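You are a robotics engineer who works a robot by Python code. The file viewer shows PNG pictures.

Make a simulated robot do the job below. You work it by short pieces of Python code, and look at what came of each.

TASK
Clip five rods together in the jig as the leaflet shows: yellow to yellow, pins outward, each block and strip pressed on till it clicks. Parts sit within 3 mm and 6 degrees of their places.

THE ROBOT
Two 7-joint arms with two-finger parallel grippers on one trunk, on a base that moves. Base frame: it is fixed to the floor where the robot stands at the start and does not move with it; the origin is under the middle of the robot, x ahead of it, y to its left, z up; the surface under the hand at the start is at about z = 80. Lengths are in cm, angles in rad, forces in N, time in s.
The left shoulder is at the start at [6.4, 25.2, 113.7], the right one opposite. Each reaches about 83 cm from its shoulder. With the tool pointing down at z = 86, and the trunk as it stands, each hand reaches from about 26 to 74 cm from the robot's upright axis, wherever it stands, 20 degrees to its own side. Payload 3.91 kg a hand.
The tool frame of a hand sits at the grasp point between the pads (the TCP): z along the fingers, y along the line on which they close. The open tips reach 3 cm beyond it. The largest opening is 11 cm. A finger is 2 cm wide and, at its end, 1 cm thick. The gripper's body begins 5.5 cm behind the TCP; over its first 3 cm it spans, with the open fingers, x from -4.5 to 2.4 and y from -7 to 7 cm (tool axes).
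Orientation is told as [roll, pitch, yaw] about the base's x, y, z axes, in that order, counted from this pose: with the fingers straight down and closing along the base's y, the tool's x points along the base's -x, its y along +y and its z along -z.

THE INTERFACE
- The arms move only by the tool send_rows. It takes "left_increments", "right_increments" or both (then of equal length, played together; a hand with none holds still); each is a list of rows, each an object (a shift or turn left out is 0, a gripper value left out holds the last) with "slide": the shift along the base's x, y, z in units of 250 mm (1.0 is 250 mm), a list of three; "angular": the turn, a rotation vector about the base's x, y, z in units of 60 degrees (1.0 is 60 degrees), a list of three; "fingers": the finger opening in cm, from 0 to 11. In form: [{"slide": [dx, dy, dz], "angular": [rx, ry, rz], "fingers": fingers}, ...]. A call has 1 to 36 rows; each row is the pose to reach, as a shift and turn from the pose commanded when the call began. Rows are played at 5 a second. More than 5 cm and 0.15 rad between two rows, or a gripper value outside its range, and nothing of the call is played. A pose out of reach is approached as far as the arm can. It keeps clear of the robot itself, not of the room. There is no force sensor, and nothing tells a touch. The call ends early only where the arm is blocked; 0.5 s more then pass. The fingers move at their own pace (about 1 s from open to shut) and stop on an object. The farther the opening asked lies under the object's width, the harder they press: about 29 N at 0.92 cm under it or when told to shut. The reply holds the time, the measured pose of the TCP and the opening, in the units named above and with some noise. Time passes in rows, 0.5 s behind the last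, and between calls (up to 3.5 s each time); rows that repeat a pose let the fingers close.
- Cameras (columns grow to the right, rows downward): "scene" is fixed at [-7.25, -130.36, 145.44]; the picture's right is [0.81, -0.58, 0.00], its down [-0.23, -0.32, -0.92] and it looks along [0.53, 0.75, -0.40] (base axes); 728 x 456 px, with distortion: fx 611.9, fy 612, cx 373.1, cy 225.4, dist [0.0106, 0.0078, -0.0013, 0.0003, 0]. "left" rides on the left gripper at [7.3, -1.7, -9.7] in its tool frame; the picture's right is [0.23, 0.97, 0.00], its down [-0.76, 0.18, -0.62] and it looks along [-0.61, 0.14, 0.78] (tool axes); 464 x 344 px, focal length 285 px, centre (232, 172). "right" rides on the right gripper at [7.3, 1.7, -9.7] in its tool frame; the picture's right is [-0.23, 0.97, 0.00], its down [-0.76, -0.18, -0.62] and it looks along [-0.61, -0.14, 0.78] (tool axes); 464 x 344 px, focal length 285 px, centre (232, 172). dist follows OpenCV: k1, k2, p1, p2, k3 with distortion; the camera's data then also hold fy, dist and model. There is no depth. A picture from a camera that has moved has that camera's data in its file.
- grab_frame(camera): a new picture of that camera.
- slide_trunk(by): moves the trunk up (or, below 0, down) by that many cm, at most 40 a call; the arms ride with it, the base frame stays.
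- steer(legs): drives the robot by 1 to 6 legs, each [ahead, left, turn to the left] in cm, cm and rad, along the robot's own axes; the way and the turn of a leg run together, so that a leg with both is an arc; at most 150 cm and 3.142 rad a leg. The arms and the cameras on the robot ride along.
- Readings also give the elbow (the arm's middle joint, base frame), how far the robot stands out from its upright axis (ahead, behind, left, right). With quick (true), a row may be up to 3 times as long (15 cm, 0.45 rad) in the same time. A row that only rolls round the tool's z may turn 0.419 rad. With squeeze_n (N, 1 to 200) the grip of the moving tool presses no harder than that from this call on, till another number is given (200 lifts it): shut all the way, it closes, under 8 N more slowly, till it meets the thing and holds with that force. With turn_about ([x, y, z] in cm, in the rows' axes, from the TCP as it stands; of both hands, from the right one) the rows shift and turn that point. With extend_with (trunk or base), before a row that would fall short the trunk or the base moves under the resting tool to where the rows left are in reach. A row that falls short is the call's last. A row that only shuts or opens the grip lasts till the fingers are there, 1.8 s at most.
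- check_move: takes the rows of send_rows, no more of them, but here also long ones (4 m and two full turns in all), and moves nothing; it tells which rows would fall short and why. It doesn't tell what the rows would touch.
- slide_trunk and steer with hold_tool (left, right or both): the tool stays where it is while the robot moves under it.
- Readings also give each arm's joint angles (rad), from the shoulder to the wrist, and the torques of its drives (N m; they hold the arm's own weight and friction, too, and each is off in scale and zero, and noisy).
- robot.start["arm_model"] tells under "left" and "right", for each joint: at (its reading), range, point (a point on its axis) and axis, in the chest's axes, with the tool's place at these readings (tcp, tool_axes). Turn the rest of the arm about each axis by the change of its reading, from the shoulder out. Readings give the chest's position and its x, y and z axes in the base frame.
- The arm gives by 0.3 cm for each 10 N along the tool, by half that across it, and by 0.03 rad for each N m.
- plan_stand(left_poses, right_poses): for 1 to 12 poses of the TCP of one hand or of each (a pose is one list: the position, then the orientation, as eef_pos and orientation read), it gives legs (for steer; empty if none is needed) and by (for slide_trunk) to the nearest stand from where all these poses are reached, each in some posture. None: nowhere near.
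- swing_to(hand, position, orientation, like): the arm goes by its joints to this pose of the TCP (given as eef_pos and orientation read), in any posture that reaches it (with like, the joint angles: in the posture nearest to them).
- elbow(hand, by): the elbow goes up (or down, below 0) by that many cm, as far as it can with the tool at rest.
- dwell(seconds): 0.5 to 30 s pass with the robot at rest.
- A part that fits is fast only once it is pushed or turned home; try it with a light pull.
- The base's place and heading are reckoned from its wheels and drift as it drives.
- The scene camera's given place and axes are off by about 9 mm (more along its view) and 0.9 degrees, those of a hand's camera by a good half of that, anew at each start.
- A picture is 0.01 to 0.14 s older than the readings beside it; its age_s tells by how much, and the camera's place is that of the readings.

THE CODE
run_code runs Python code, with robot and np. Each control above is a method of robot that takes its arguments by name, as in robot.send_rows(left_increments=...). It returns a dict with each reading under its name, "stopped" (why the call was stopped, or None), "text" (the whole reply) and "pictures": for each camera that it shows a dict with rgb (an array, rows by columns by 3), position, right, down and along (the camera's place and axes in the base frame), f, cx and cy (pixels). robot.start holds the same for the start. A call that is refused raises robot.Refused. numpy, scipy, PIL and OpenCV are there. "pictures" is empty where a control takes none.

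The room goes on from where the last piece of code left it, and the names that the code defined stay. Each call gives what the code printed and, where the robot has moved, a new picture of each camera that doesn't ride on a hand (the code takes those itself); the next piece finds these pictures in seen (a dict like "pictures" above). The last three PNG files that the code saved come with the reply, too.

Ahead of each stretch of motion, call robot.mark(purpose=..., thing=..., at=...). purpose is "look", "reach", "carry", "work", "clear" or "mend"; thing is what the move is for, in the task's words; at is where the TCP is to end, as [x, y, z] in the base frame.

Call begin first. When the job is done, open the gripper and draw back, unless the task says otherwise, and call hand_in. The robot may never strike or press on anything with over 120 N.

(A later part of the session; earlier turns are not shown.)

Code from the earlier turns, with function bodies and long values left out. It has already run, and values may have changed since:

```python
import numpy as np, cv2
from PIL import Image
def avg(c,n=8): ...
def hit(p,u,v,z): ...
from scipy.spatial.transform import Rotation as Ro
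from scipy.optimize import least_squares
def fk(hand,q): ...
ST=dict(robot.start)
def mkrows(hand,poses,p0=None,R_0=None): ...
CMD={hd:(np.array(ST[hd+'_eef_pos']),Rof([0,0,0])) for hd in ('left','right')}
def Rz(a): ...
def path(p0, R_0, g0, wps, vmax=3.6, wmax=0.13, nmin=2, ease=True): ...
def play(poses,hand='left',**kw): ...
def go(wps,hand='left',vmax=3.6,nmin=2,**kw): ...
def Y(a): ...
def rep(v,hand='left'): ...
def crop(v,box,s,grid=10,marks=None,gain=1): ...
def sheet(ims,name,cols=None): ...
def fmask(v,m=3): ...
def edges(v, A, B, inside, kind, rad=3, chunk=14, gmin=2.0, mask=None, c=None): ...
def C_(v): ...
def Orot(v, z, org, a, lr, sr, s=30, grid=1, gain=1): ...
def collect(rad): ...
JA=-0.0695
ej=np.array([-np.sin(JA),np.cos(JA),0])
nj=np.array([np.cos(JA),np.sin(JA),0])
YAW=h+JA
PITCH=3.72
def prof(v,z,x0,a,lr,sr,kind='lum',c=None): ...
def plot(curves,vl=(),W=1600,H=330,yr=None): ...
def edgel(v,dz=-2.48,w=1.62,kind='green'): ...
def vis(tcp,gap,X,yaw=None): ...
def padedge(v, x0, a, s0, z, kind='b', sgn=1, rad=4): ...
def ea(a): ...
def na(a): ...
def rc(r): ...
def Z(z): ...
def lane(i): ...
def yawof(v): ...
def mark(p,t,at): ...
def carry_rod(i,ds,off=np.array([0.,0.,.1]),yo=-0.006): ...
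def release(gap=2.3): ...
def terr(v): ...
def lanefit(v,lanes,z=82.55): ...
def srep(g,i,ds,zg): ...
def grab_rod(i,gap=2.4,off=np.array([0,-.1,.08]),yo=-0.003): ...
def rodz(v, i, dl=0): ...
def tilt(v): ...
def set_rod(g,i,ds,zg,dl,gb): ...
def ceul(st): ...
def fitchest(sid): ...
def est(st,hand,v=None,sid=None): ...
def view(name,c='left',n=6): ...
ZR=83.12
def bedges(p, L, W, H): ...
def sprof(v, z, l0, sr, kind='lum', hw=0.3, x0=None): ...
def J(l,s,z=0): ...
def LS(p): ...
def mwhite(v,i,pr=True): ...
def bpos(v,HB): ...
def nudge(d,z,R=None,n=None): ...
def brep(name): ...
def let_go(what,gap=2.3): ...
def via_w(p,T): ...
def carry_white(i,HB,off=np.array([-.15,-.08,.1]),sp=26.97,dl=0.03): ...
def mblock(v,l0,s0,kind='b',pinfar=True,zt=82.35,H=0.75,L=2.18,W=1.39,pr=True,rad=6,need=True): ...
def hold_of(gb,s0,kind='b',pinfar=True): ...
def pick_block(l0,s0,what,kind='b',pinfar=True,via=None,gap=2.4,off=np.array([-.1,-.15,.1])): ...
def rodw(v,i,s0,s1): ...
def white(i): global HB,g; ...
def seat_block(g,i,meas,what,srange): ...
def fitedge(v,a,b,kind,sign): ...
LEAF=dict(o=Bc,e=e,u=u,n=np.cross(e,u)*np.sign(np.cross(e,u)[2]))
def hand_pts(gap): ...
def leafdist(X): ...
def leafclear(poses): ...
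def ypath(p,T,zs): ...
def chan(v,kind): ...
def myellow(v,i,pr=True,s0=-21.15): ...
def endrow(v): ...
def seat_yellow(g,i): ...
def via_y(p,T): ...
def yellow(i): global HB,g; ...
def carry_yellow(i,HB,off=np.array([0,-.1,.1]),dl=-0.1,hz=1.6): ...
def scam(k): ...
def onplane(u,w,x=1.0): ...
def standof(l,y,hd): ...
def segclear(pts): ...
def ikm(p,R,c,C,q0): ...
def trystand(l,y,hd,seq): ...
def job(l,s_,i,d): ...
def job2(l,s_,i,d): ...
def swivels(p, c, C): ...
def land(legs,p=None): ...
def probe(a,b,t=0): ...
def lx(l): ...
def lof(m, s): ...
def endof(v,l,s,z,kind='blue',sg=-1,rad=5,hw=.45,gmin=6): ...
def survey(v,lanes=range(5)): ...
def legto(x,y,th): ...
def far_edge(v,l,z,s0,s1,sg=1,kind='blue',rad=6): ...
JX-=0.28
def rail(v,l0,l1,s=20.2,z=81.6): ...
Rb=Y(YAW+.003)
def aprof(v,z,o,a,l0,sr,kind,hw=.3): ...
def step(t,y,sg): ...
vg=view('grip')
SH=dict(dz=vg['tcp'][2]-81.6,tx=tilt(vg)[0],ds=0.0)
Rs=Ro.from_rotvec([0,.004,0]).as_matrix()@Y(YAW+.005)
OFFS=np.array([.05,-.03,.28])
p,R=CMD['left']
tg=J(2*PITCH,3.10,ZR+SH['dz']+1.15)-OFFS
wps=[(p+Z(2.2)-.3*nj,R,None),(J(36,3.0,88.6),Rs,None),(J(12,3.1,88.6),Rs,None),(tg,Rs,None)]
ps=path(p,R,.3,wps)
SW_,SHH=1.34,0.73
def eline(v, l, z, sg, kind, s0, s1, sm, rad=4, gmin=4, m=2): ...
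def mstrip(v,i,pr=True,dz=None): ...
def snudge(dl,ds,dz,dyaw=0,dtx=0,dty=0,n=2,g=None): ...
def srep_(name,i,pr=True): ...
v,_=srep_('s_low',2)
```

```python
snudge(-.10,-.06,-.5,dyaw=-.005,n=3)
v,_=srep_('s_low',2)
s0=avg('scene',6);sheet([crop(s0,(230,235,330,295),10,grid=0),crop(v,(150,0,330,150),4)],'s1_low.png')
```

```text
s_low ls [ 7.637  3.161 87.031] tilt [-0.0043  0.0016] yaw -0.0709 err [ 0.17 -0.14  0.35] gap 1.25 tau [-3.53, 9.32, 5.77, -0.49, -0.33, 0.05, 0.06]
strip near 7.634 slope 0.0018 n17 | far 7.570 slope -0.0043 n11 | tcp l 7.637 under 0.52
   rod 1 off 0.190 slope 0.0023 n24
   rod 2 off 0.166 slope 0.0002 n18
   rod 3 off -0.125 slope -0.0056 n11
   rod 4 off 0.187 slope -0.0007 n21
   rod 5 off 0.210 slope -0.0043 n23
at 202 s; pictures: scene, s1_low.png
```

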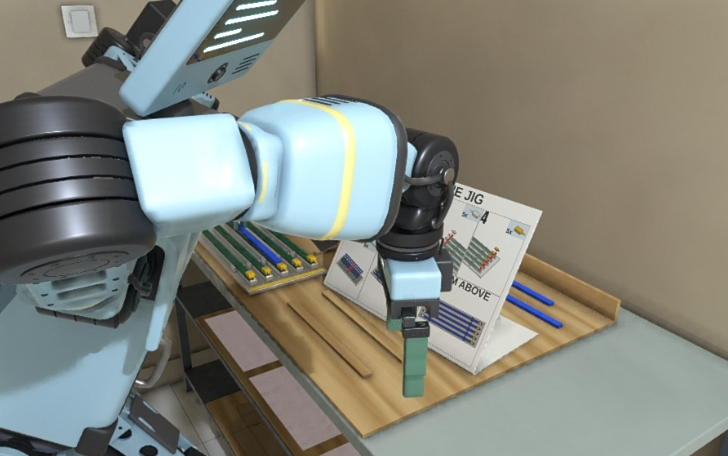

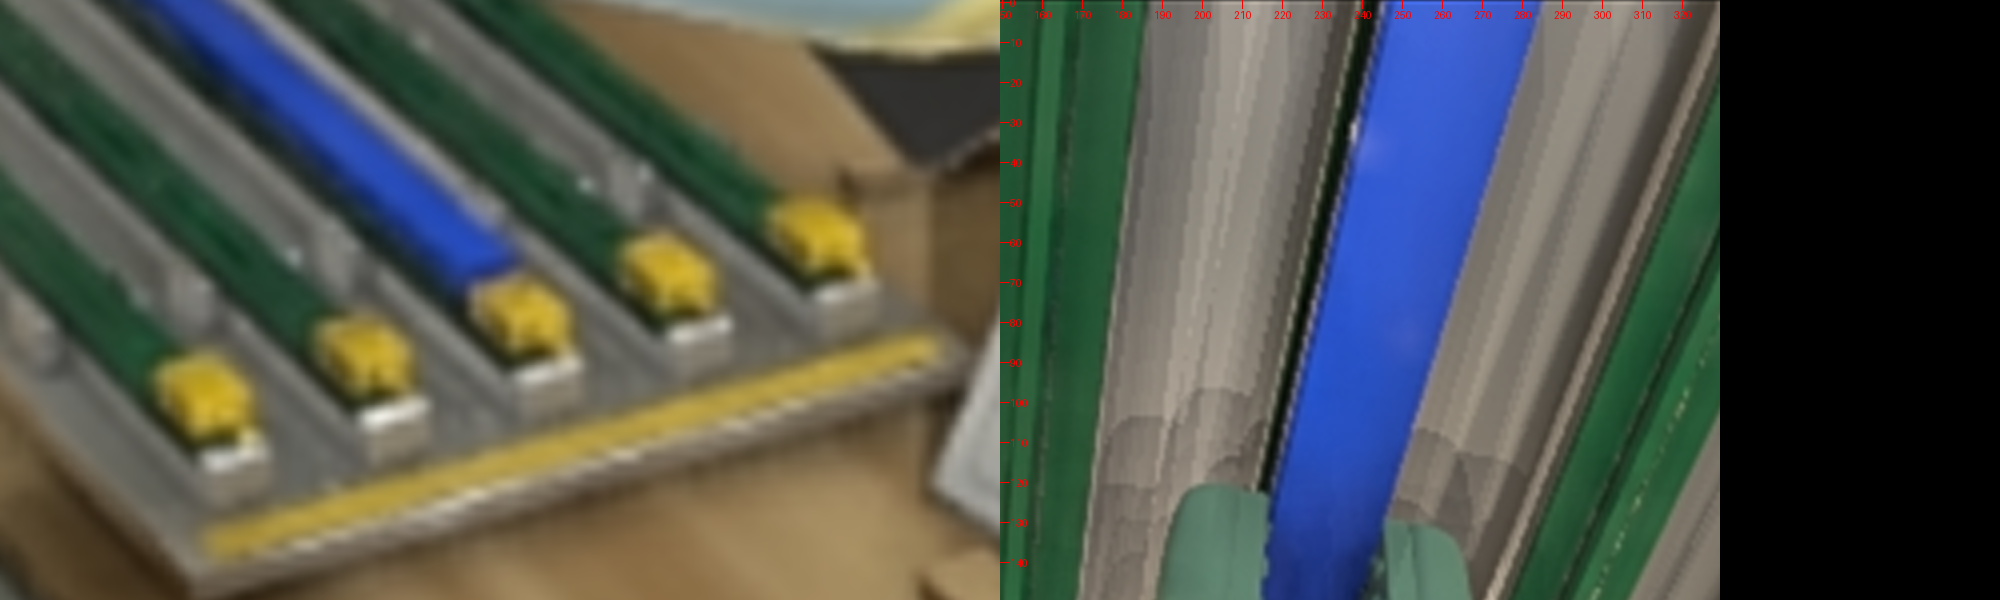

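```python
mark('work','blue strip',J(2*PITCH,3.1,ZR+SH['dz']))
v_low=v
snudge(0,0,-.72,dyaw=0.0005,n=3)
v,_=srep_('s_set',2)
s1=avg('scene',6);sheet([crop(s1,(230,235,330,295),9,grid=0),crop(v,(150,0,330,150),4)],'s1_set.png')
```

```text
s_set ls [ 7.621  3.11  86.584] tilt [-0.0059  0.0043] yaw -0.0710 err [ 0.15 -0.19  0.62] gap 1.25 tau [-3.92, 8.0, 4.7, -2.21, -0.73, -0.16, -0.05]
strip near 7.608 slope 0.0020 n17 | far 7.543 slope -0.0045 n10 | tcp l 7.621 under 0.07
   rod 1 off 0.184 slope 0.0026 n24
   rod 2 off 0.152 slope 0.0006 n18
   rod 3 off -0.116 slope -0.0049 n11
   rod 4 off 0.130 slope -0.0015 n21
   rod 5 off 0.128 slope -0.0049 n23
at 203 s; pictures: scene, s1_set.png
```

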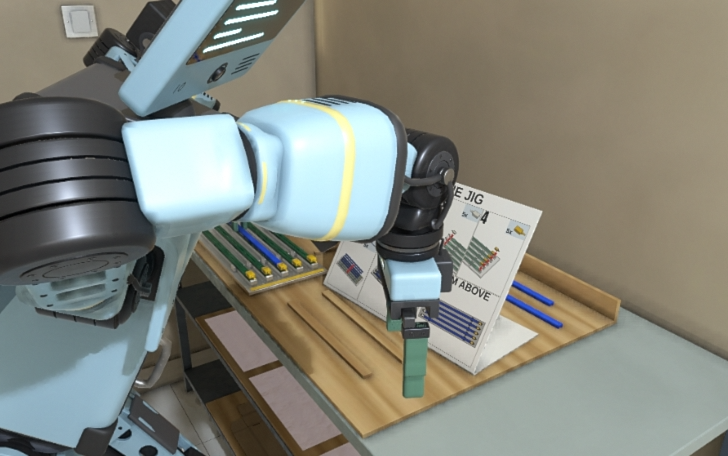

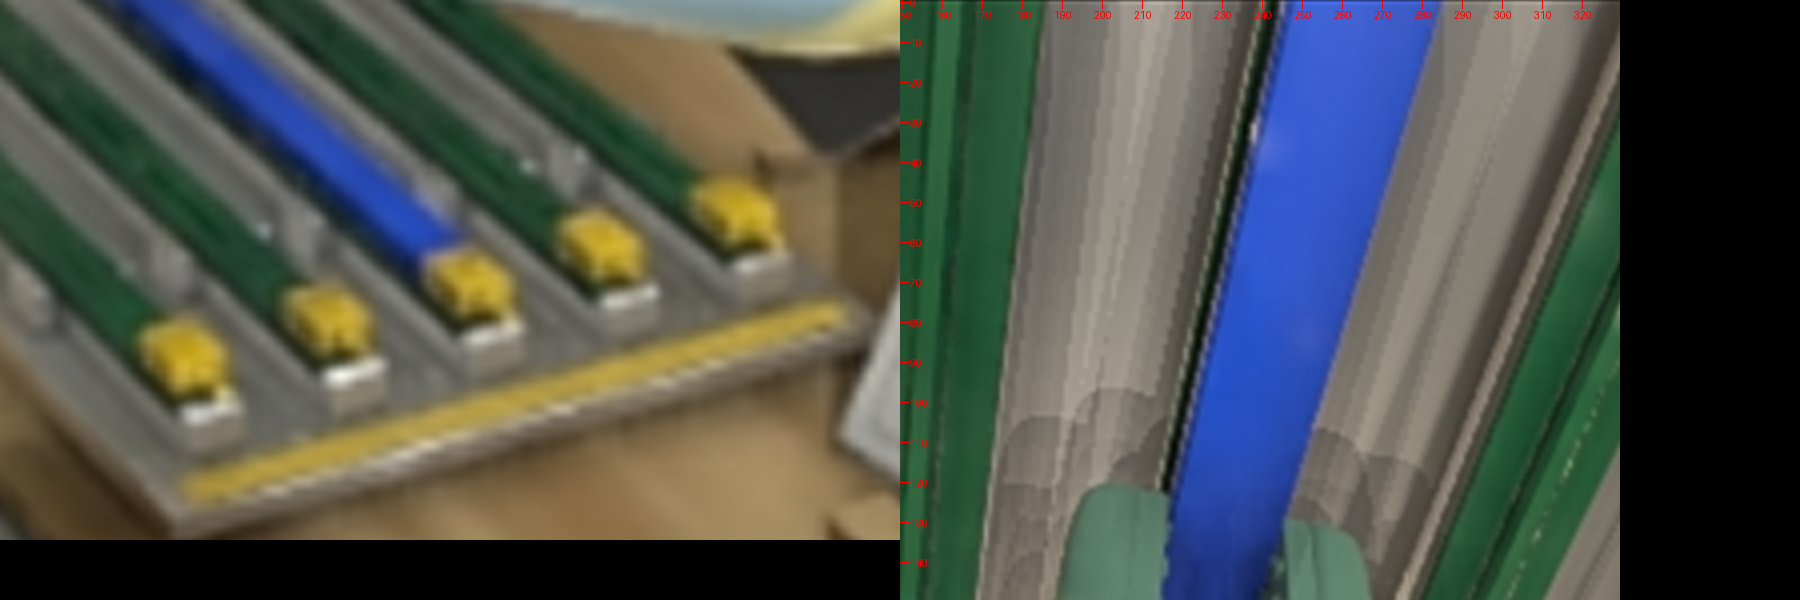

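```python
v_set=v
snudge(0,0,-.65,n=3)
v1_,_=srep_('s_press',2)
s2=avg('scene',6)
```

```text
s_press ls [ 7.607  3.108 86.59 ] tilt [-0.0033  0.0001] yaw -0.0729 err [ 0.14 -0.19  1.28] gap 1.25 tau [-4.88, 3.11, -0.19, -0.34, -0.48, -0.48, 0.05]
strip near 7.604 slope 0.0030 n17 | far 7.540 slope -0.0032 n11 | tcp l 7.607 under 0.08
   rod 1 off 0.159 slope 0.0034 n24
   rod 2 off 0.129 slope 0.0018 n18
   rod 3 off -0.115 slope -0.0039 n11
   rod 4 off 0.126 slope -0.0002 n21
   rod 5 off 0.137 slope -0.0032 n23
at 204 s; pictures: scene
```

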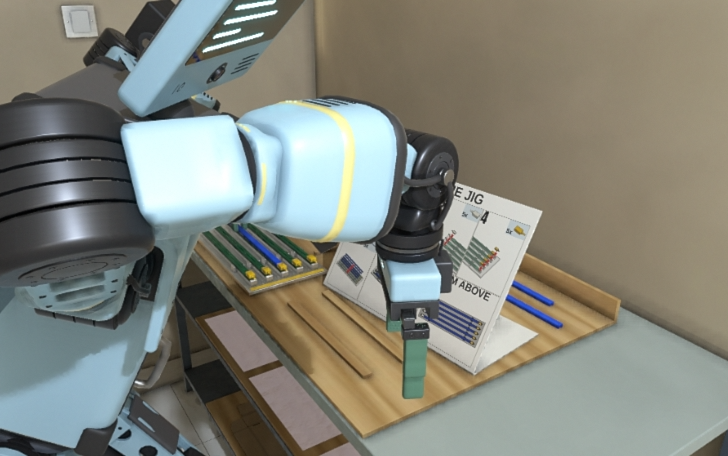

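```python
snudge(0,0,1.28-.2+.4,n=3)
v2_,_=srep_('s_pull',2)
s3=avg('scene',8)
def ycent(s):
    y=chan(s,'yellow');out=[]
    for u,w in ((250.3,274.5),(266.5,270.6),(282,266.5),(296.8,262.5),(311.5,258.6)):
        x0,y0=int(u)-7,int(w)-7;P_=np.clip(y[y0:y0+14,x0:x0+15]-50,0,None);yy,xx=np.mgrid[y0:y0+14,x0:x0+15]
        out.append([(P_*xx).sum()/P_.sum(),(P_*yy).sum()/P_.sum()])
    return np.array(out)
print((ycent(s3)-ycent(s2)).round(2).tolist())
sheet([crop(s2,(230,235,330,295),8,grid=0),crop(s3,(230,235,330,295),8,grid=0),crop(v1_,(190,20,290,80),8),crop(v2_,(190,20,290,80),8)],'s1_pull.png',2)
```

```text
s_pull ls [ 7.537  3.141 87.078] tilt [-0.0046  0.0016] yaw -0.0707 err [ 0.07 -0.15  0.29] gap 1.25 tau [-3.55, 9.23, 6.08, -0.06, -0.19, 0.06, 0.04]
strip near 7.534 slope 0.0015 n17 | far 7.473 slope -0.0055 n11 | tcp l 7.537 under 0.57
   rod 1 off 0.229 slope 0.0033 n24
   rod 2 off 0.179 slope 0.0003 n17
   rod 3 off -0.228 slope -0.0059 n11
   rod 4 off 0.155 slope -0.0011 n21
   rod 5 off 0.159 slope -0.0044 n24
[[-0.01, -0.03], [-0.02, -0.0], [-0.87, -2.39], [0.03, 0.03], [-0.0, -0.0]]
at 205 s; pictures: scene, s1_pull.png
```

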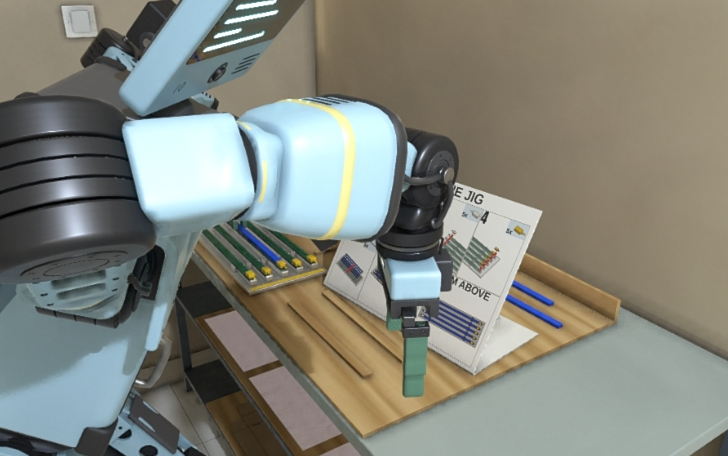

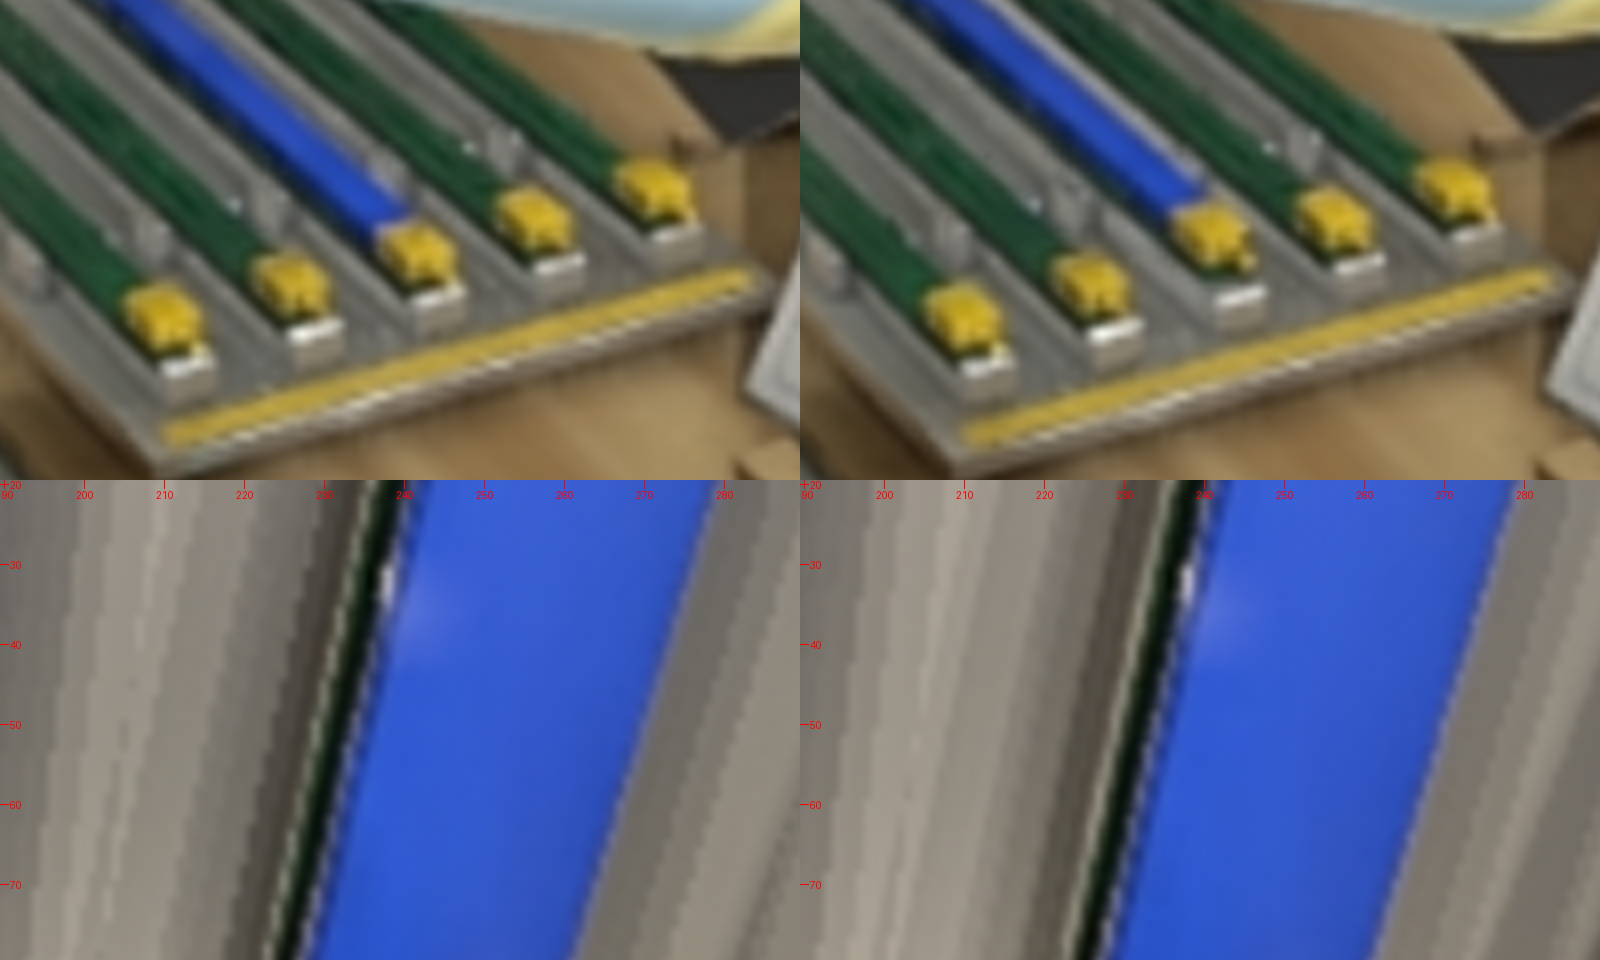

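```python
snudge(.05,-.02,-.72,n=3)
v,_=srep_('s_down',2)
s4=avg('scene',8);print((ycent(s4)-ycent(s2)).round(2).tolist())
print(fitchest(2))
```

```text
s_down ls [ 7.655  3.125 86.648] tilt [-0.0024  0.0014] yaw -0.0746 err [ 0.14 -0.15  0.58] gap 1.25 tau [-3.19, 7.96, 4.56, -0.92, -0.29, -0.26, 0.05]
strip near 7.649 slope 0.0047 n17 | far 7.578 slope -0.0012 n11 | tcp l 7.655 under 0.14
   rod 1 off 0.137 slope 0.0033 n24
   rod 2 off 0.117 slope 0.0015 n18
   rod 3 off -0.077 slope -0.0021 n11
   rod 4 off 0.143 slope -0.0000 n21
   rod 5 off 0.168 slope -0.0034 n23
[[-0.01, -0.02], [-0.01, 0.01], [-0.01, -0.1], [0.0, -0.0], [-0.01, -0.01]]
(array([[ 14.51607984, -41.03120274, 114.40840084],
       [-61.86336571, -53.51185078, -28.76900619],
       [  8.97153173, -68.14028949, -65.32209193]]), array([0.04441276, 0.02215297, 0.02666847]))
at 206 s; pictures: scene
```

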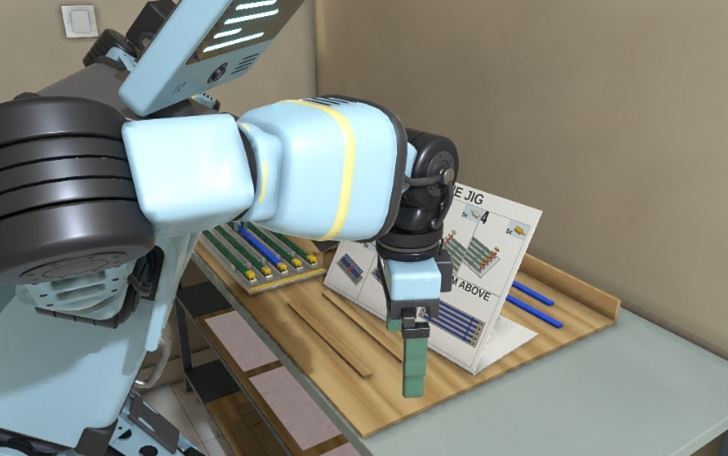

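```python
def chestnow():
    return np.array(ST['chest position']),np.array(ST['chest axes']).T
def armpts(q=None):
    c,C=chestnow();q=np.array(ST['left_joint angles']) if q is None else q
    return c+fk('left',q)[2]@C.T
print(armpts().round(1),ST['left_elbow'])
print(LEAF,LEAF['o']+30.2*LEAF['u'])
c,C=chestnow();qS=np.array(vg['st']['left_joint angles'])
for nm,(l,s,z) in dict(A25=(47.7,-25,84.4),A22=(47.7,-22,84.4),A20=(47.7,-19.8,84.4),Ahi=(46.5,-23,92),B31=(41.5,-31.7,84.4),B28=(41.5,-28.5,84.4),B26=(41.4,-26.5,84.4)).items():
    q=qS.copy()
    for f in np.linspace(0,1,5)[1:]: q,e,room,pts=ikm(J(43.6,2.9,85)*(1-f)+f*J(l,s,z),Rb,c,C,q)
    print(nm,'err %.2f'%e,q.round(2),'elb',pts[3].round(1),'wr',pts[5].round(1),'axis clear %.1f'%segclear(pts),'hand %.1f'%leafclear([(J(l,s,z),Rb,2.6)]))
```

```text
[[ 25.4 -26.4 113.5]
 [ 29.  -20.4 113.5]
 [ 28.4 -11.4 117.7]
 [ 29.2  10.5 126. ]
 [ 37.1   9.8 119.5]
 [ 51.    2.5 105.7]
 [ 51.    2.5 100.2]] [29.28, 10.65, 126.11]
{'o': array([ 54.26995654, -30.2016431 ,  81.02047852]), 'e': array([ 0.07736559, -0.99700279,  0.        ]), 'u': array([0.50014486, 0.03881032, 0.86507161]), 'n': array([-0.86247881, -0.06692677,  0.5016484 ])} [ 69.37433119 -29.02957133 107.14564099]
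A25 err 0.00 [ 1.7   0.77 -1.17  0.81 -1.85  1.51 -1.1 ] elb [ 61.2 -15.  106. ] wr [ 88.9 -28.2 103.4] axis clear 9.4 hand 17.8
A22 err 0.00 [ 1.69  0.83 -1.17  0.82 -1.84  1.51 -1.14] elb [ 60.8 -13.2 106.1] wr [ 89.1 -25.3 103.4] axis clear 11.4 hand 18.2
A20 err 0.00 [ 1.68  0.86 -1.16  0.82 -1.83  1.5  -1.18] elb [ 60.6 -12.1 106.2] wr [ 89.3 -23.1 103.4] axis clear 12.9 hand 18.7
Ahi err 0.00 [ 1.78  0.89 -1.14  0.99 -1.83  1.67 -1.04] elb [ 60.9 -11.4 108.8] wr [ 87.9 -26.2 111. ] axis clear 11.8 hand 13.2
B31 err 0.00 [ 1.63  0.83 -1.18  1.22 -1.85  1.55 -0.76] elb [ 60.4 -12.8 104.8] wr [ 82.3 -34.5 103.4] axis clear 6.1 hand 11.6
B28 err 0.00 [ 1.61  0.91 -1.17  1.25 -1.83  1.54 -0.8 ] elb [ 59.8 -10.4 105.1] wr [ 82.5 -31.3 103.4] axis clear 7.8 hand 12.0
B26 err 0.00 [ 1.6   0.95 -1.16  1.27 -1.82  1.53 -0.82] elb [ 59.4  -9.  105.3] wr [ 82.5 -29.3 103.4] axis clear 9.1 hand 12.2
at 206 s; pictures: none, as the robot has not moved
```

```python
p,R=CMD['left'];Rb=Ro.from_rotvec([.003,.003,0]).as_matrix()@Y(YAW+.005)
tg=J(47.0,-23.5,91.5)
wps=[(p+Z(2.4),R,2.3),(J(16,1,91.5),Rb,2.5),(J(38,-10,92.5),Rb,2.6),(tg,Rb,2.6)]
ps=path(p+Z(.15),R,2.3,wps);print(leafclear(ps),len(ps),robot.check_move(left_increments=mkrows('left',ps))['text'][:200])
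mark('clear','blue strip',p+Z(2.5));play([(p+Z(.15),R,2.3)])
mark('reach','blue strip',J(47.7,-25,84.4));play(ps)
vA=view('A_pre');rep(vA);print('arm axis to leaflet %.1f'%segclear(armpts()))
Image.fromarray(vA['rgb']).resize((1392,1032),Image.LANCZOS).save('A_pre.png')
Orot(vA,81.7,(JX,0),JA,(37,57),(-30,-2),45).save('A_pre2.png')
```

```text
11.354216597590561 17 every row is in reach
A_pre tcp [ 88.65 -26.74  91.83] [0.0014 0.002  1.5057] err [ 0.31 -0.03  0.33] [-0.0049 -0.0015 -0.0006] read-cam [-0.06 -0.06 -0.01] gap 2.56 t 210.3 
   q [1.698, 0.813, -0.92, 0.925, -1.998, 1.735, -1.093] tau [20.46, 3.92, 5.77, 3.31, -0.18, -0.07, 0.02] elb [61.13, -13.6, 107.02] chest [14.45, -41.02, 114.49]
arm axis to leaflet 10.5
at 210 s; pictures: scene, A_pre.png, A_pre2.png
```

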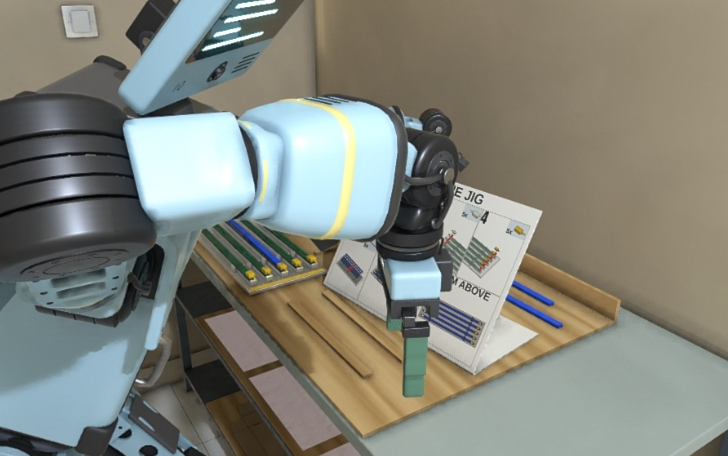

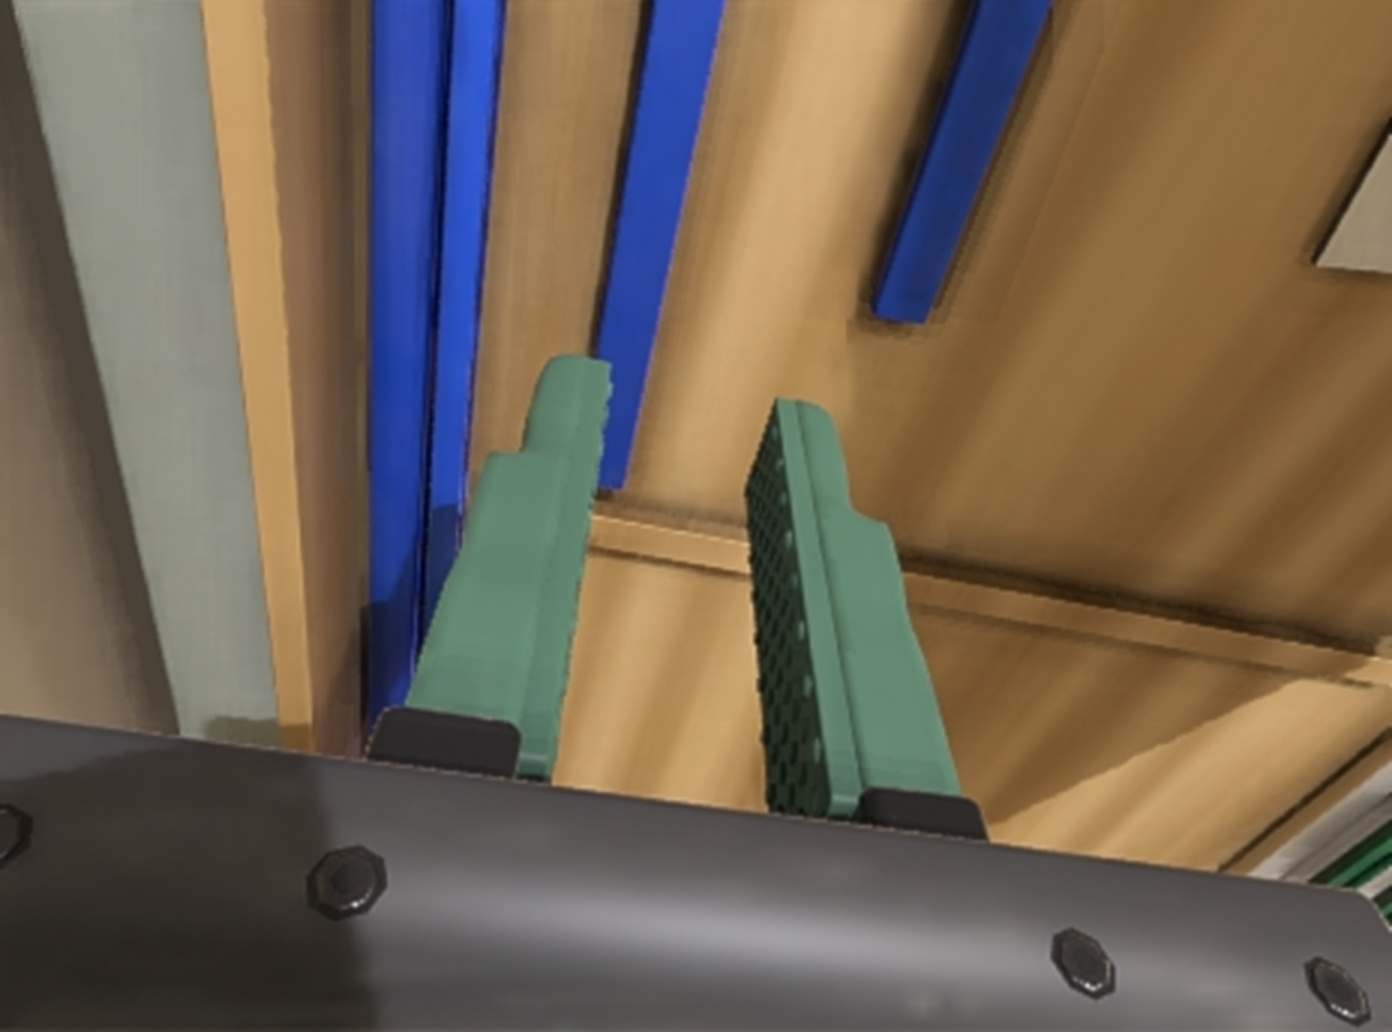

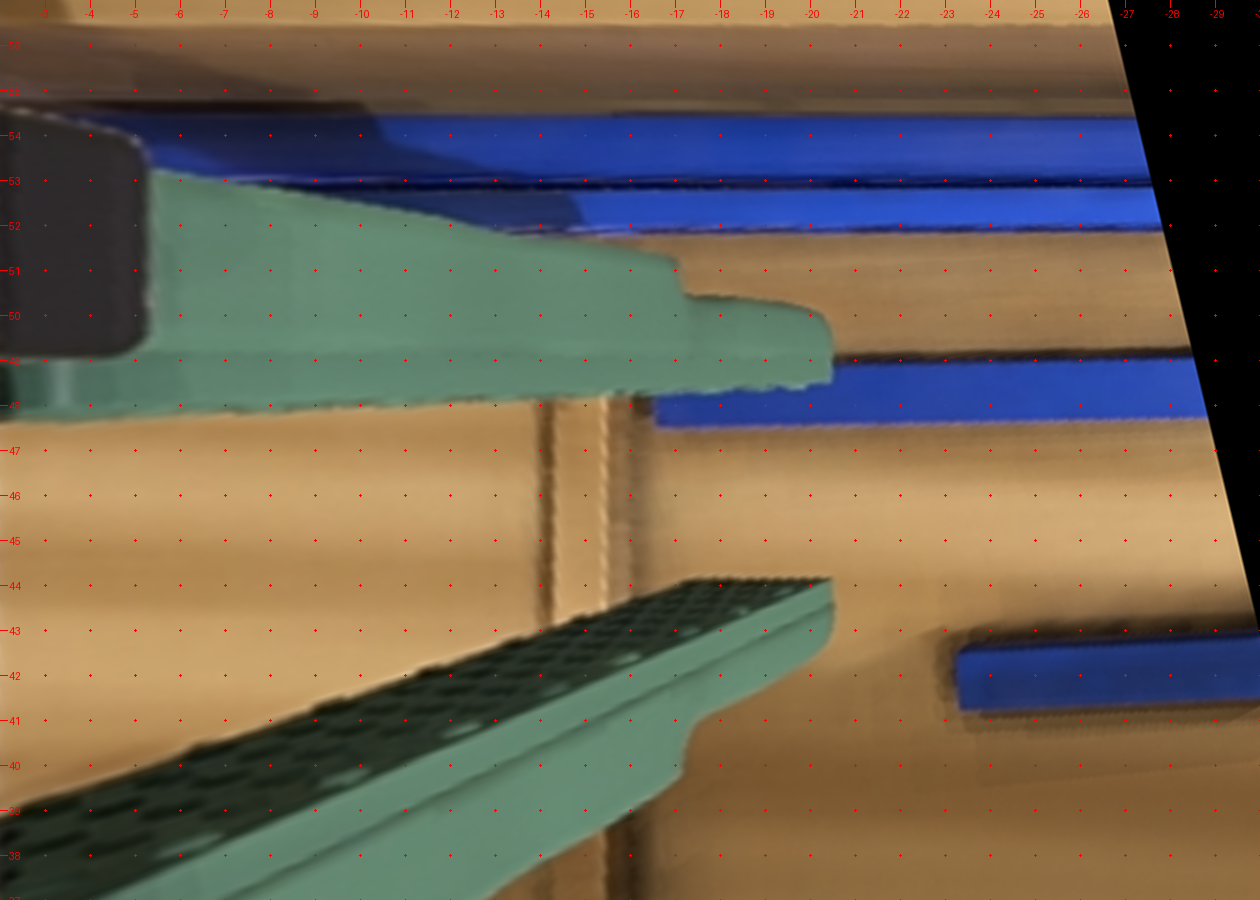

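```python
ZB=80.97
a=eline(vA,47.65,ZB+SHH,-1,'blue',-30,-17,-25,rad=7);print(a,endof(vA,47.85,-16.55,ZB+SHH,hw=.25))
bB=eline(vA,41.3,ZB+SHH,-1,'blue',-31,-23.8,-27.5,rad=7);print(bB,endof(vA,41.85,-23.3,ZB+SHH))
def RY(slope,off=.004): return Ro.from_rotvec([.004,.003,0]).as_matrix()@Y(YAW-slope+off)
RA=RY(a[1],.003)
tg=J(a[0]+SW_/2,-25.1,ZB+3.37)-[.18,-.05,.33]
go([(tg+Z(3),RA,2.5),(tg,RA,2.4)])
v=view('A_at');rep(v);print(LS(v['tcp']),'arm %.1f'%segclear(armpts()))
t=LS(v['tcp']);print(eline(v,t[0]-.67,ZB+SHH,-1,'blue',-32,-17,t[1],rad=8),eline(v,t[0]+.67,ZB,1,'blue',-32,-24,t[1],rad=8),endof(v,48.0,-16.55,ZB+SHH,hw=.25))
Image.fromarray(v['rgb']).resize((1392,1032),Image.LANCZOS).save('A_at.png')
```

```text
(np.float64(47.629143018168264), np.float64(-0.020014791549516738), 15) -16.54663549192615
(np.float64(41.36782084194666), np.float64(-0.046172425975854636), 10) -23.260202574954036
A_at tcp [ 89.5  -28.29  84.32] [0.0034 0.0014 1.517 ] err [0.15 0.05 0.31] [-0.0052  0.0004 -0.0073] read-cam [-0.12 -0.12  0.01] gap 2.38 t 211.7 
   q [1.637, 0.707, -0.953, 0.738, -2.025, 1.573, -1.145] tau [20.46, 4.71, 5.04, 3.53, -0.09, -0.01, 0.04] elb [61.04, -16.21, 104.61] chest [14.45, -41.02, 114.5]
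[ 48.26554071 -24.99776529  84.32148935] arm 8.8
(np.float64(47.61328211074585), np.float64(-0.01964044628087103), 25) (np.float64(48.88289398683187), np.float64(-0.02221745729390994), 15) -16.498284172028633
at 212 s; pictures: scene, A_at.png
```

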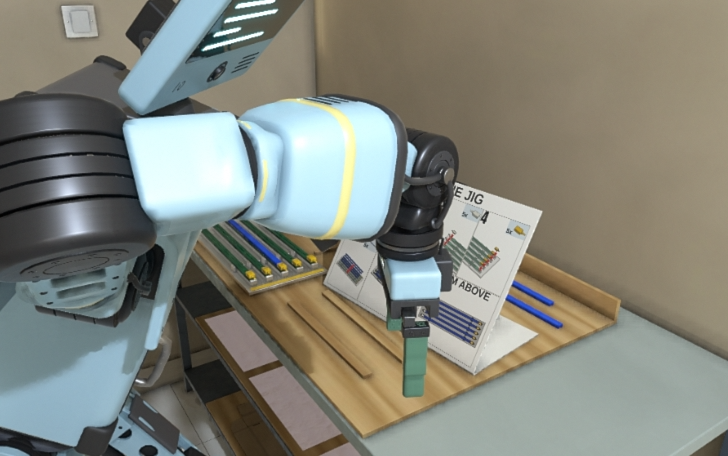

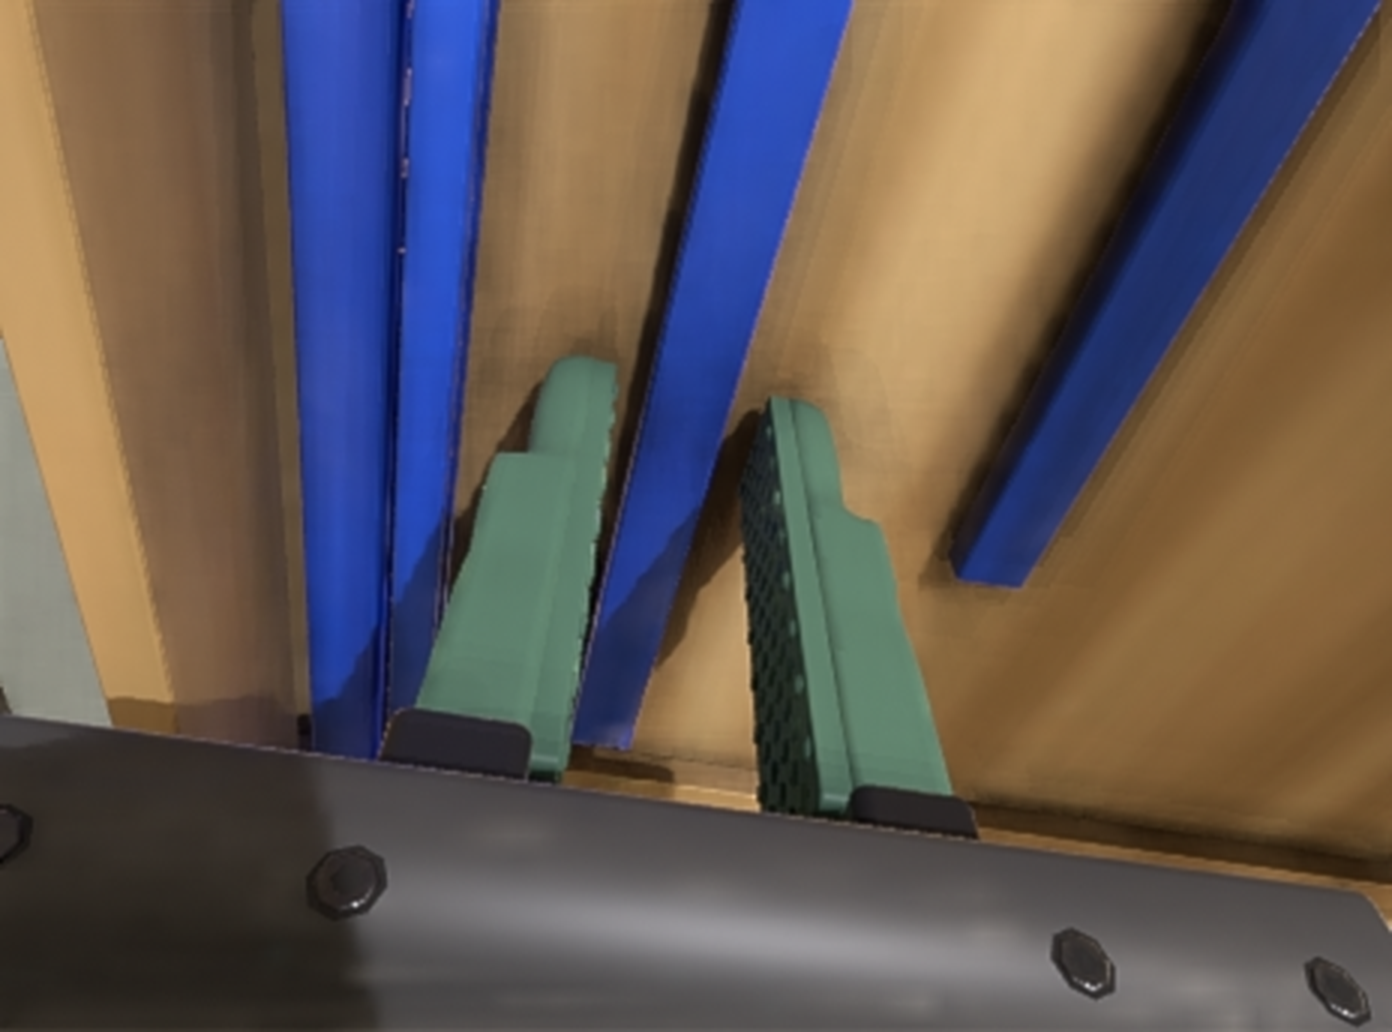

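```python
vA_at=v;sA0=avg('scene',6)
p,R=CMD['left'];R=Rz(.003)@R
play([(p,R,1.8),(p,R,.3),(p,R,.3)])
vg=view('grip');rep(vg);t=LS(vg['tcp'])
SH=dict(dz=vg['tcp'][2]-ZB,tx=tilt(vg)[0],end=endof(vg,t[0]-.17-.45,-16.5,ZB+SHH,hw=.15)-t[1]);print(SH,endof(vA_at,48.0,-16.55,ZB+SHH,hw=.25)-LS(vA_at['tcp'])[1])
print(eline(vg,t[0]-.67,ZB+SHH,-1,'blue',-32,-17,t[1],rad=8))
mark('carry','blue strip',J(PITCH,17.3,ZR+SH['dz']))
go([(p+Z(1.2),R,None),(p+Z(3.6)+[-.3,1.5,0],R,None)])
v=view('A_up');rep(v);sA1=avg('scene',6)
t=LS(v['tcp']);print(eline(v,t[0]-.67,t[2]-SH['dz']+SHH,-1,'blue',t[1]-7,t[1]+8,t[1],rad=8))
sheet([crop(sA0,(495,255,585,325),8,grid=10),crop(sA1,(495,255,585,325),8,grid=10),crop(vg,(130,0,330,280),2),crop(v,(130,0,330,280),2)],'A_up.png',2)
```

```text
grip tcp [ 89.47 -28.29  84.31] [0.0027 0.0023 1.5258] err [0.13 0.06 0.3 ] [-0.0062 -0.0002 -0.0015] read-cam [-0.12 -0.15 -0.01] gap 1.22 t 212.6 
   q [1.635, 0.709, -0.951, 0.742, -2.025, 1.573, -1.134] tau [20.93, 4.76, 4.89, 3.45, -0.07, 0.0, 0.02] elb [61.24, -16.75, 104.54] chest [14.45, -41.03, 114.49]
{'dz': np.float64(3.3431068736040004), 'tx': np.float64(-0.002225494668885311), 'end': np.float64(nan)} 8.499481115325153
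(np.float64(47.57584576734818), np.float64(-0.026911885774198056), 16)
A_up tcp [ 89.1  -26.99  87.91] [0.0043 0.0018 1.5252] err [ 0.05 -0.15  0.3 ] [-0.0056  0.0013 -0.0021] read-cam [-0.07 -0.13 -0.04] gap 1.22 t 213.9 
   q [1.66, 0.778, -0.942, 0.848, -2.002, 1.651, -1.105] tau [20.87, 4.93, 5.7, 3.63, -0.08, 0.04, 0.01] elb [61.15, -14.2, 105.77] chest [14.46, -41.04, 114.49]
(np.float64(47.11066136669024), np.float64(-0.025562965487605487), 16)
at 214 s; pictures: scene, A_up.png
```

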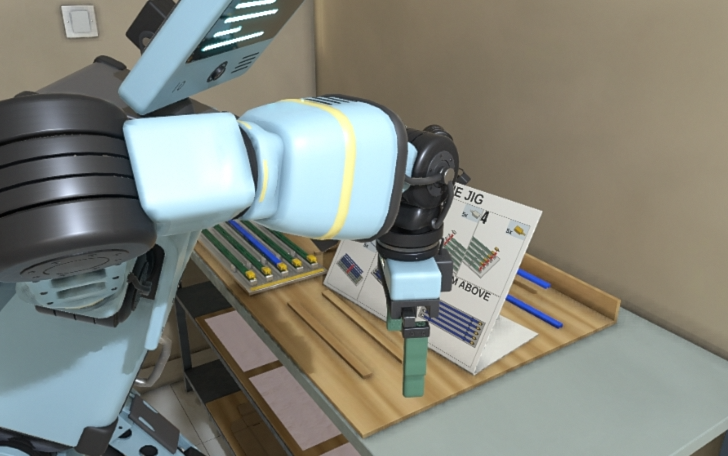

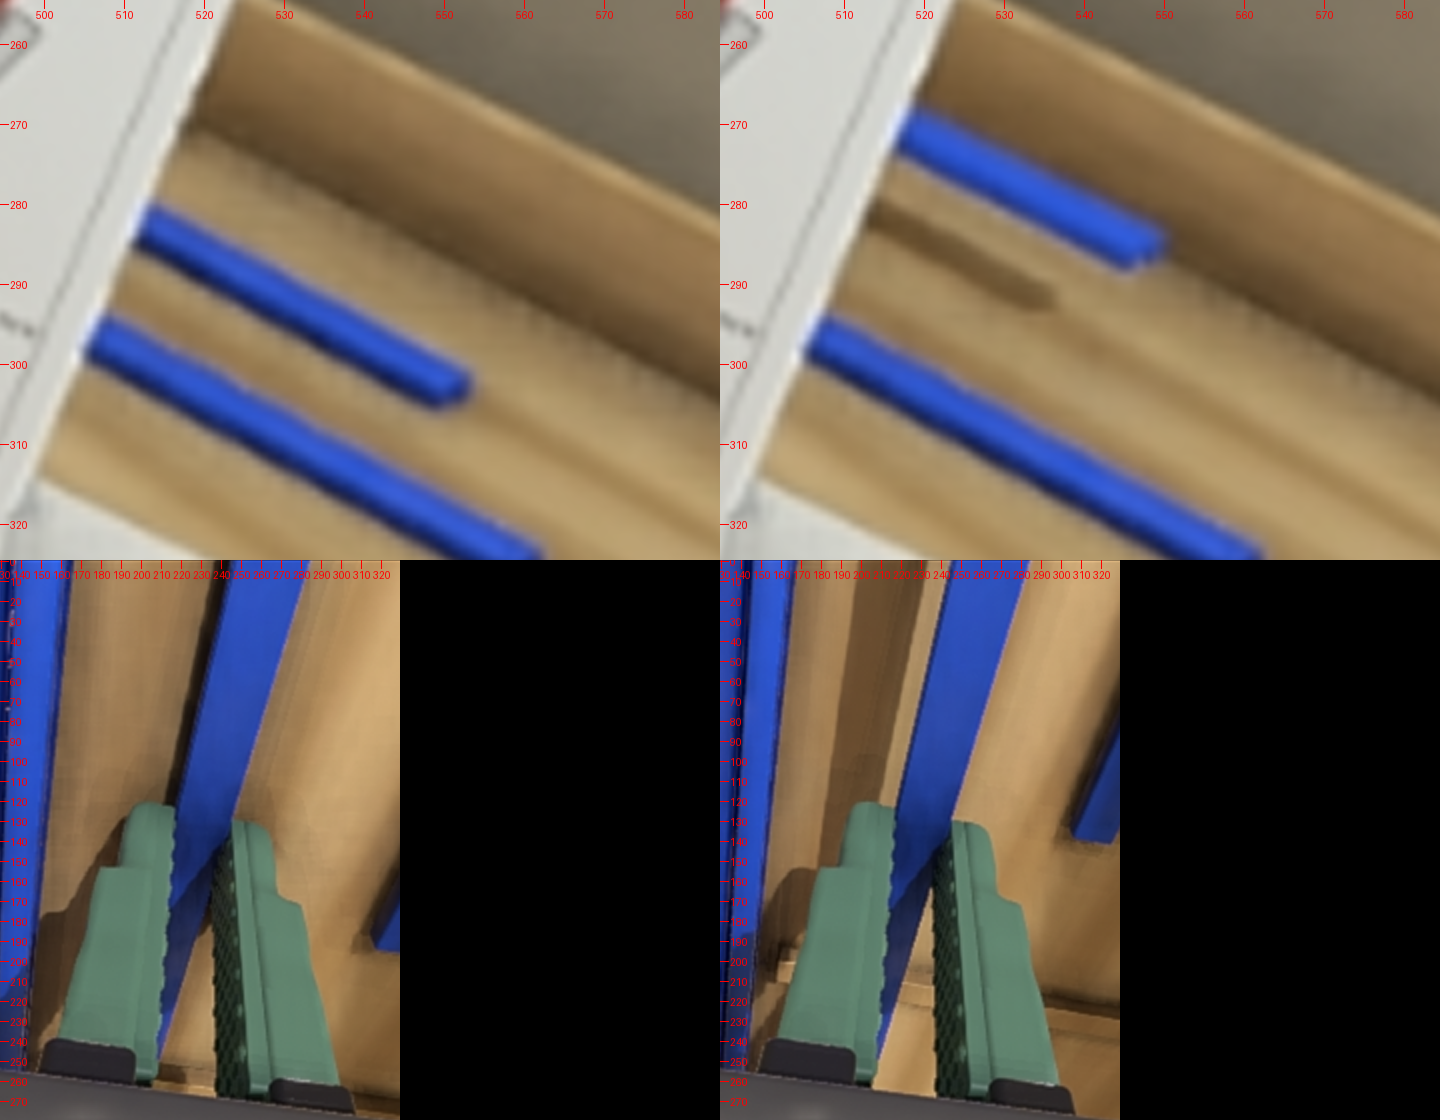

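```python
SH['end']=8.5
p,R=CMD['left'];Rs=RY(0,.003)
OFFS=np.array([.08,-.18,.27])
tg=J(PITCH+.14,17.2,ZR+.08+SH['dz']+1.05)-OFFS
wps=[(np.array([87.,-10,88.3]),Rs,None),(np.array([80.,4,88.4]),Rs,None),(np.array([69.,13.5,88.4]),Rs,None),(np.array([55.,16.6,88.3]),Rs,None),(tg,Rs,None)]
ps=path(p,R,.3,wps);print(len(ps),robot.check_move(left_increments=mkrows('left',ps))['text'][:200])
print([ (q[0][:2]-37.2*ej[:2]).round(0).tolist() for q in ps])
play(ps)
v,_=srep_('hov',1);print(ST['left_joint angles'])
Image.fromarray(v['rgb']).resize((1392,1032),Image.LANCZOS).save('A_hov.png')
```

```text
22 every row is in reach
[[86.0, -62.0], [86.0, -59.0], [86.0, -55.0], [85.0, -52.0], [85.0, -49.0], [84.0, -46.0], [83.0, -43.0], [81.0, -39.0], [80.0, -36.0], [78.0, -34.0], [76.0, -31.0], [73.0, -29.0], [71.0, -26.0], [68.0, -24.0], [65.0, -23.0], [62.0, -22.0], [59.0, -21.0], [55.0, -21.0], [52.0, -20.0], [49.0, -20.0], [46.0, -20.0], [45.0, -20.0]]
hov ls [ 3.913 17.4   87.572] tilt [0.0011 0.0001] yaw -0.0726 err [0.15 0.02 0.25] gap 1.22 tau [-5.6, 11.74, 5.02, -2.65, -0.03, 0.05, -0.05]
strip near 3.937 slope 0.0017 n16 | far 3.860 slope -0.0017 n10 | tcp l 3.913 under 1.11
   rod 1 off 0.270 slope 0.0021 n17
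   rod 2 off -0.155 slope -0.0031 n11
   rod 3 off 0.346 slope 0.0005 n21
   rod 4 off 0.229 slope -0.0015 n21
   rod 5 off 0.200 slope -0.0042 n7
[1.274, 2.389, -1.787, 1.887, -1.124, 0.731, -1.869]
at 219 s; pictures: scene, A_hov.png
```

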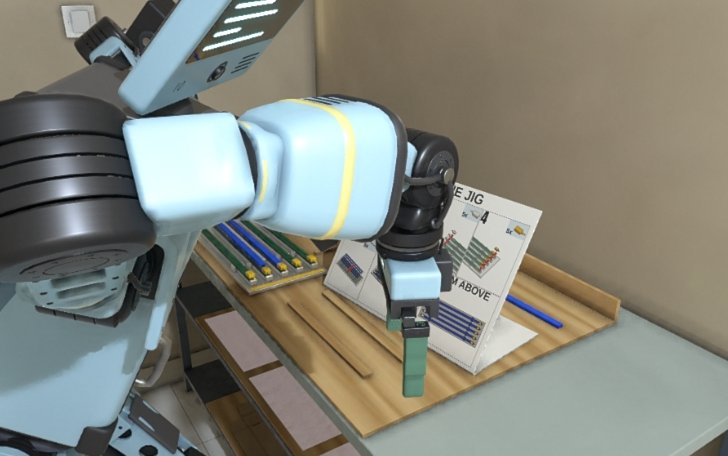

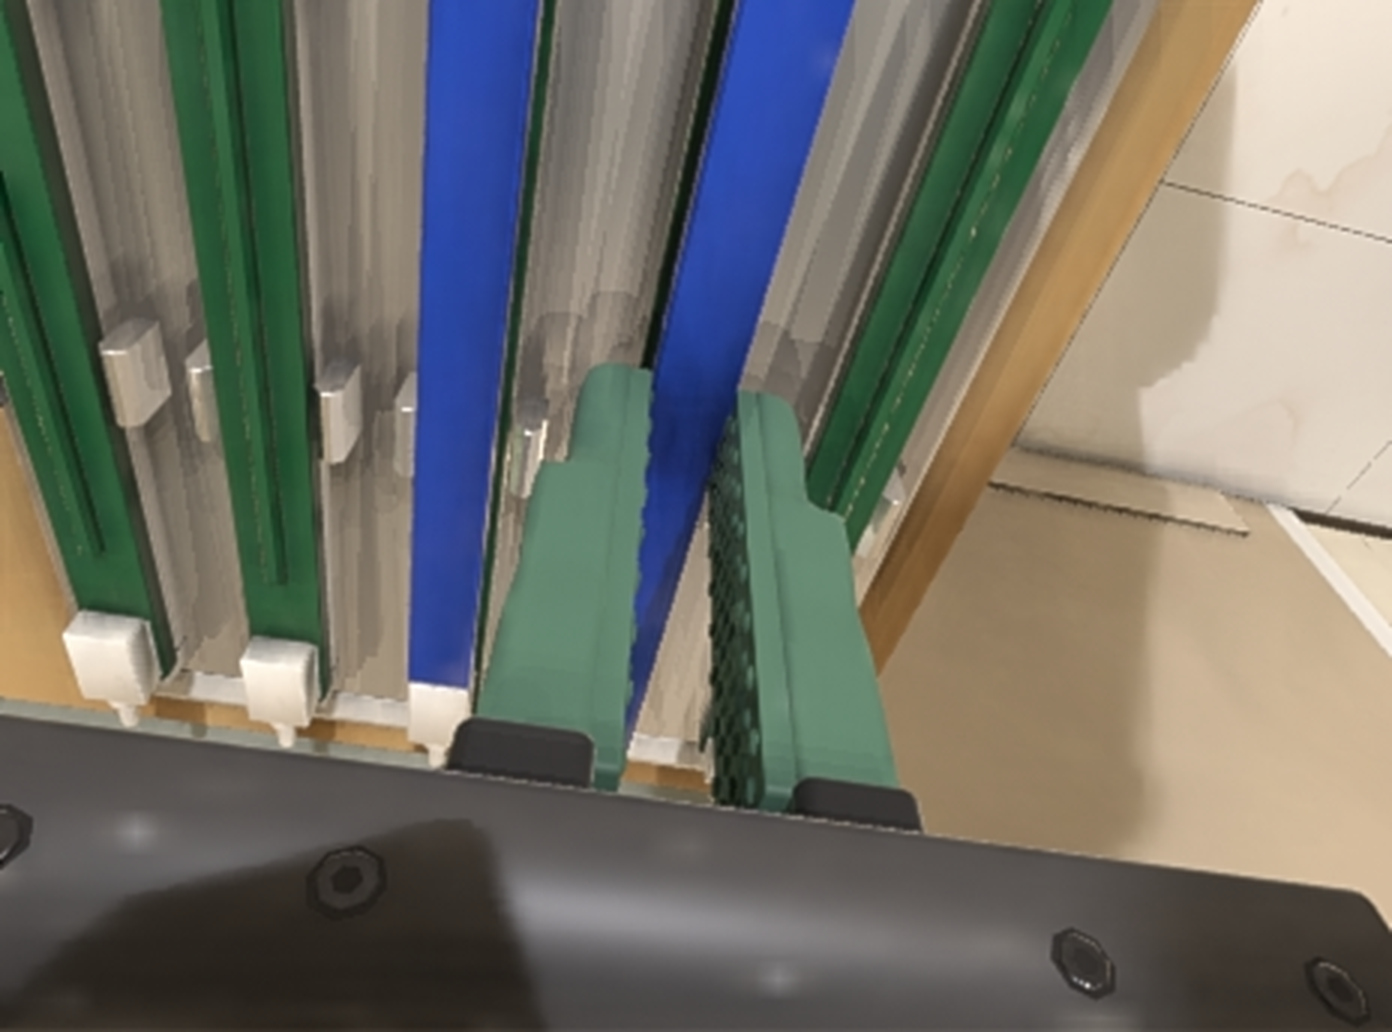

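```python
print('feet',[round(float(endof(v,i*PITCH+.22,26,ZR-.06,'b',1,hw=.35)),3) for i in (3,4)],'strip3 end',endof(v,2*PITCH+.25,25.8,ZR-.06+SHH,'r',1,hw=.35),'tcp',LS(v['tcp']))
sheet([Orot(v,ZR+SHH-.06,(JX,0),JA,(-1,16),(16,30),55)],'A_hov2.png')
sA2=avg('scene',8);sheet([crop(sA2,(225,235,325,295),10,grid=10)],'A_hov3.png')
```

```text
feet [26.168, 26.164] strip3 end nan tcp [ 3.91272119 17.39977309 87.57213864]
at 219 s; pictures: A_hov2.png, A_hov3.png
```

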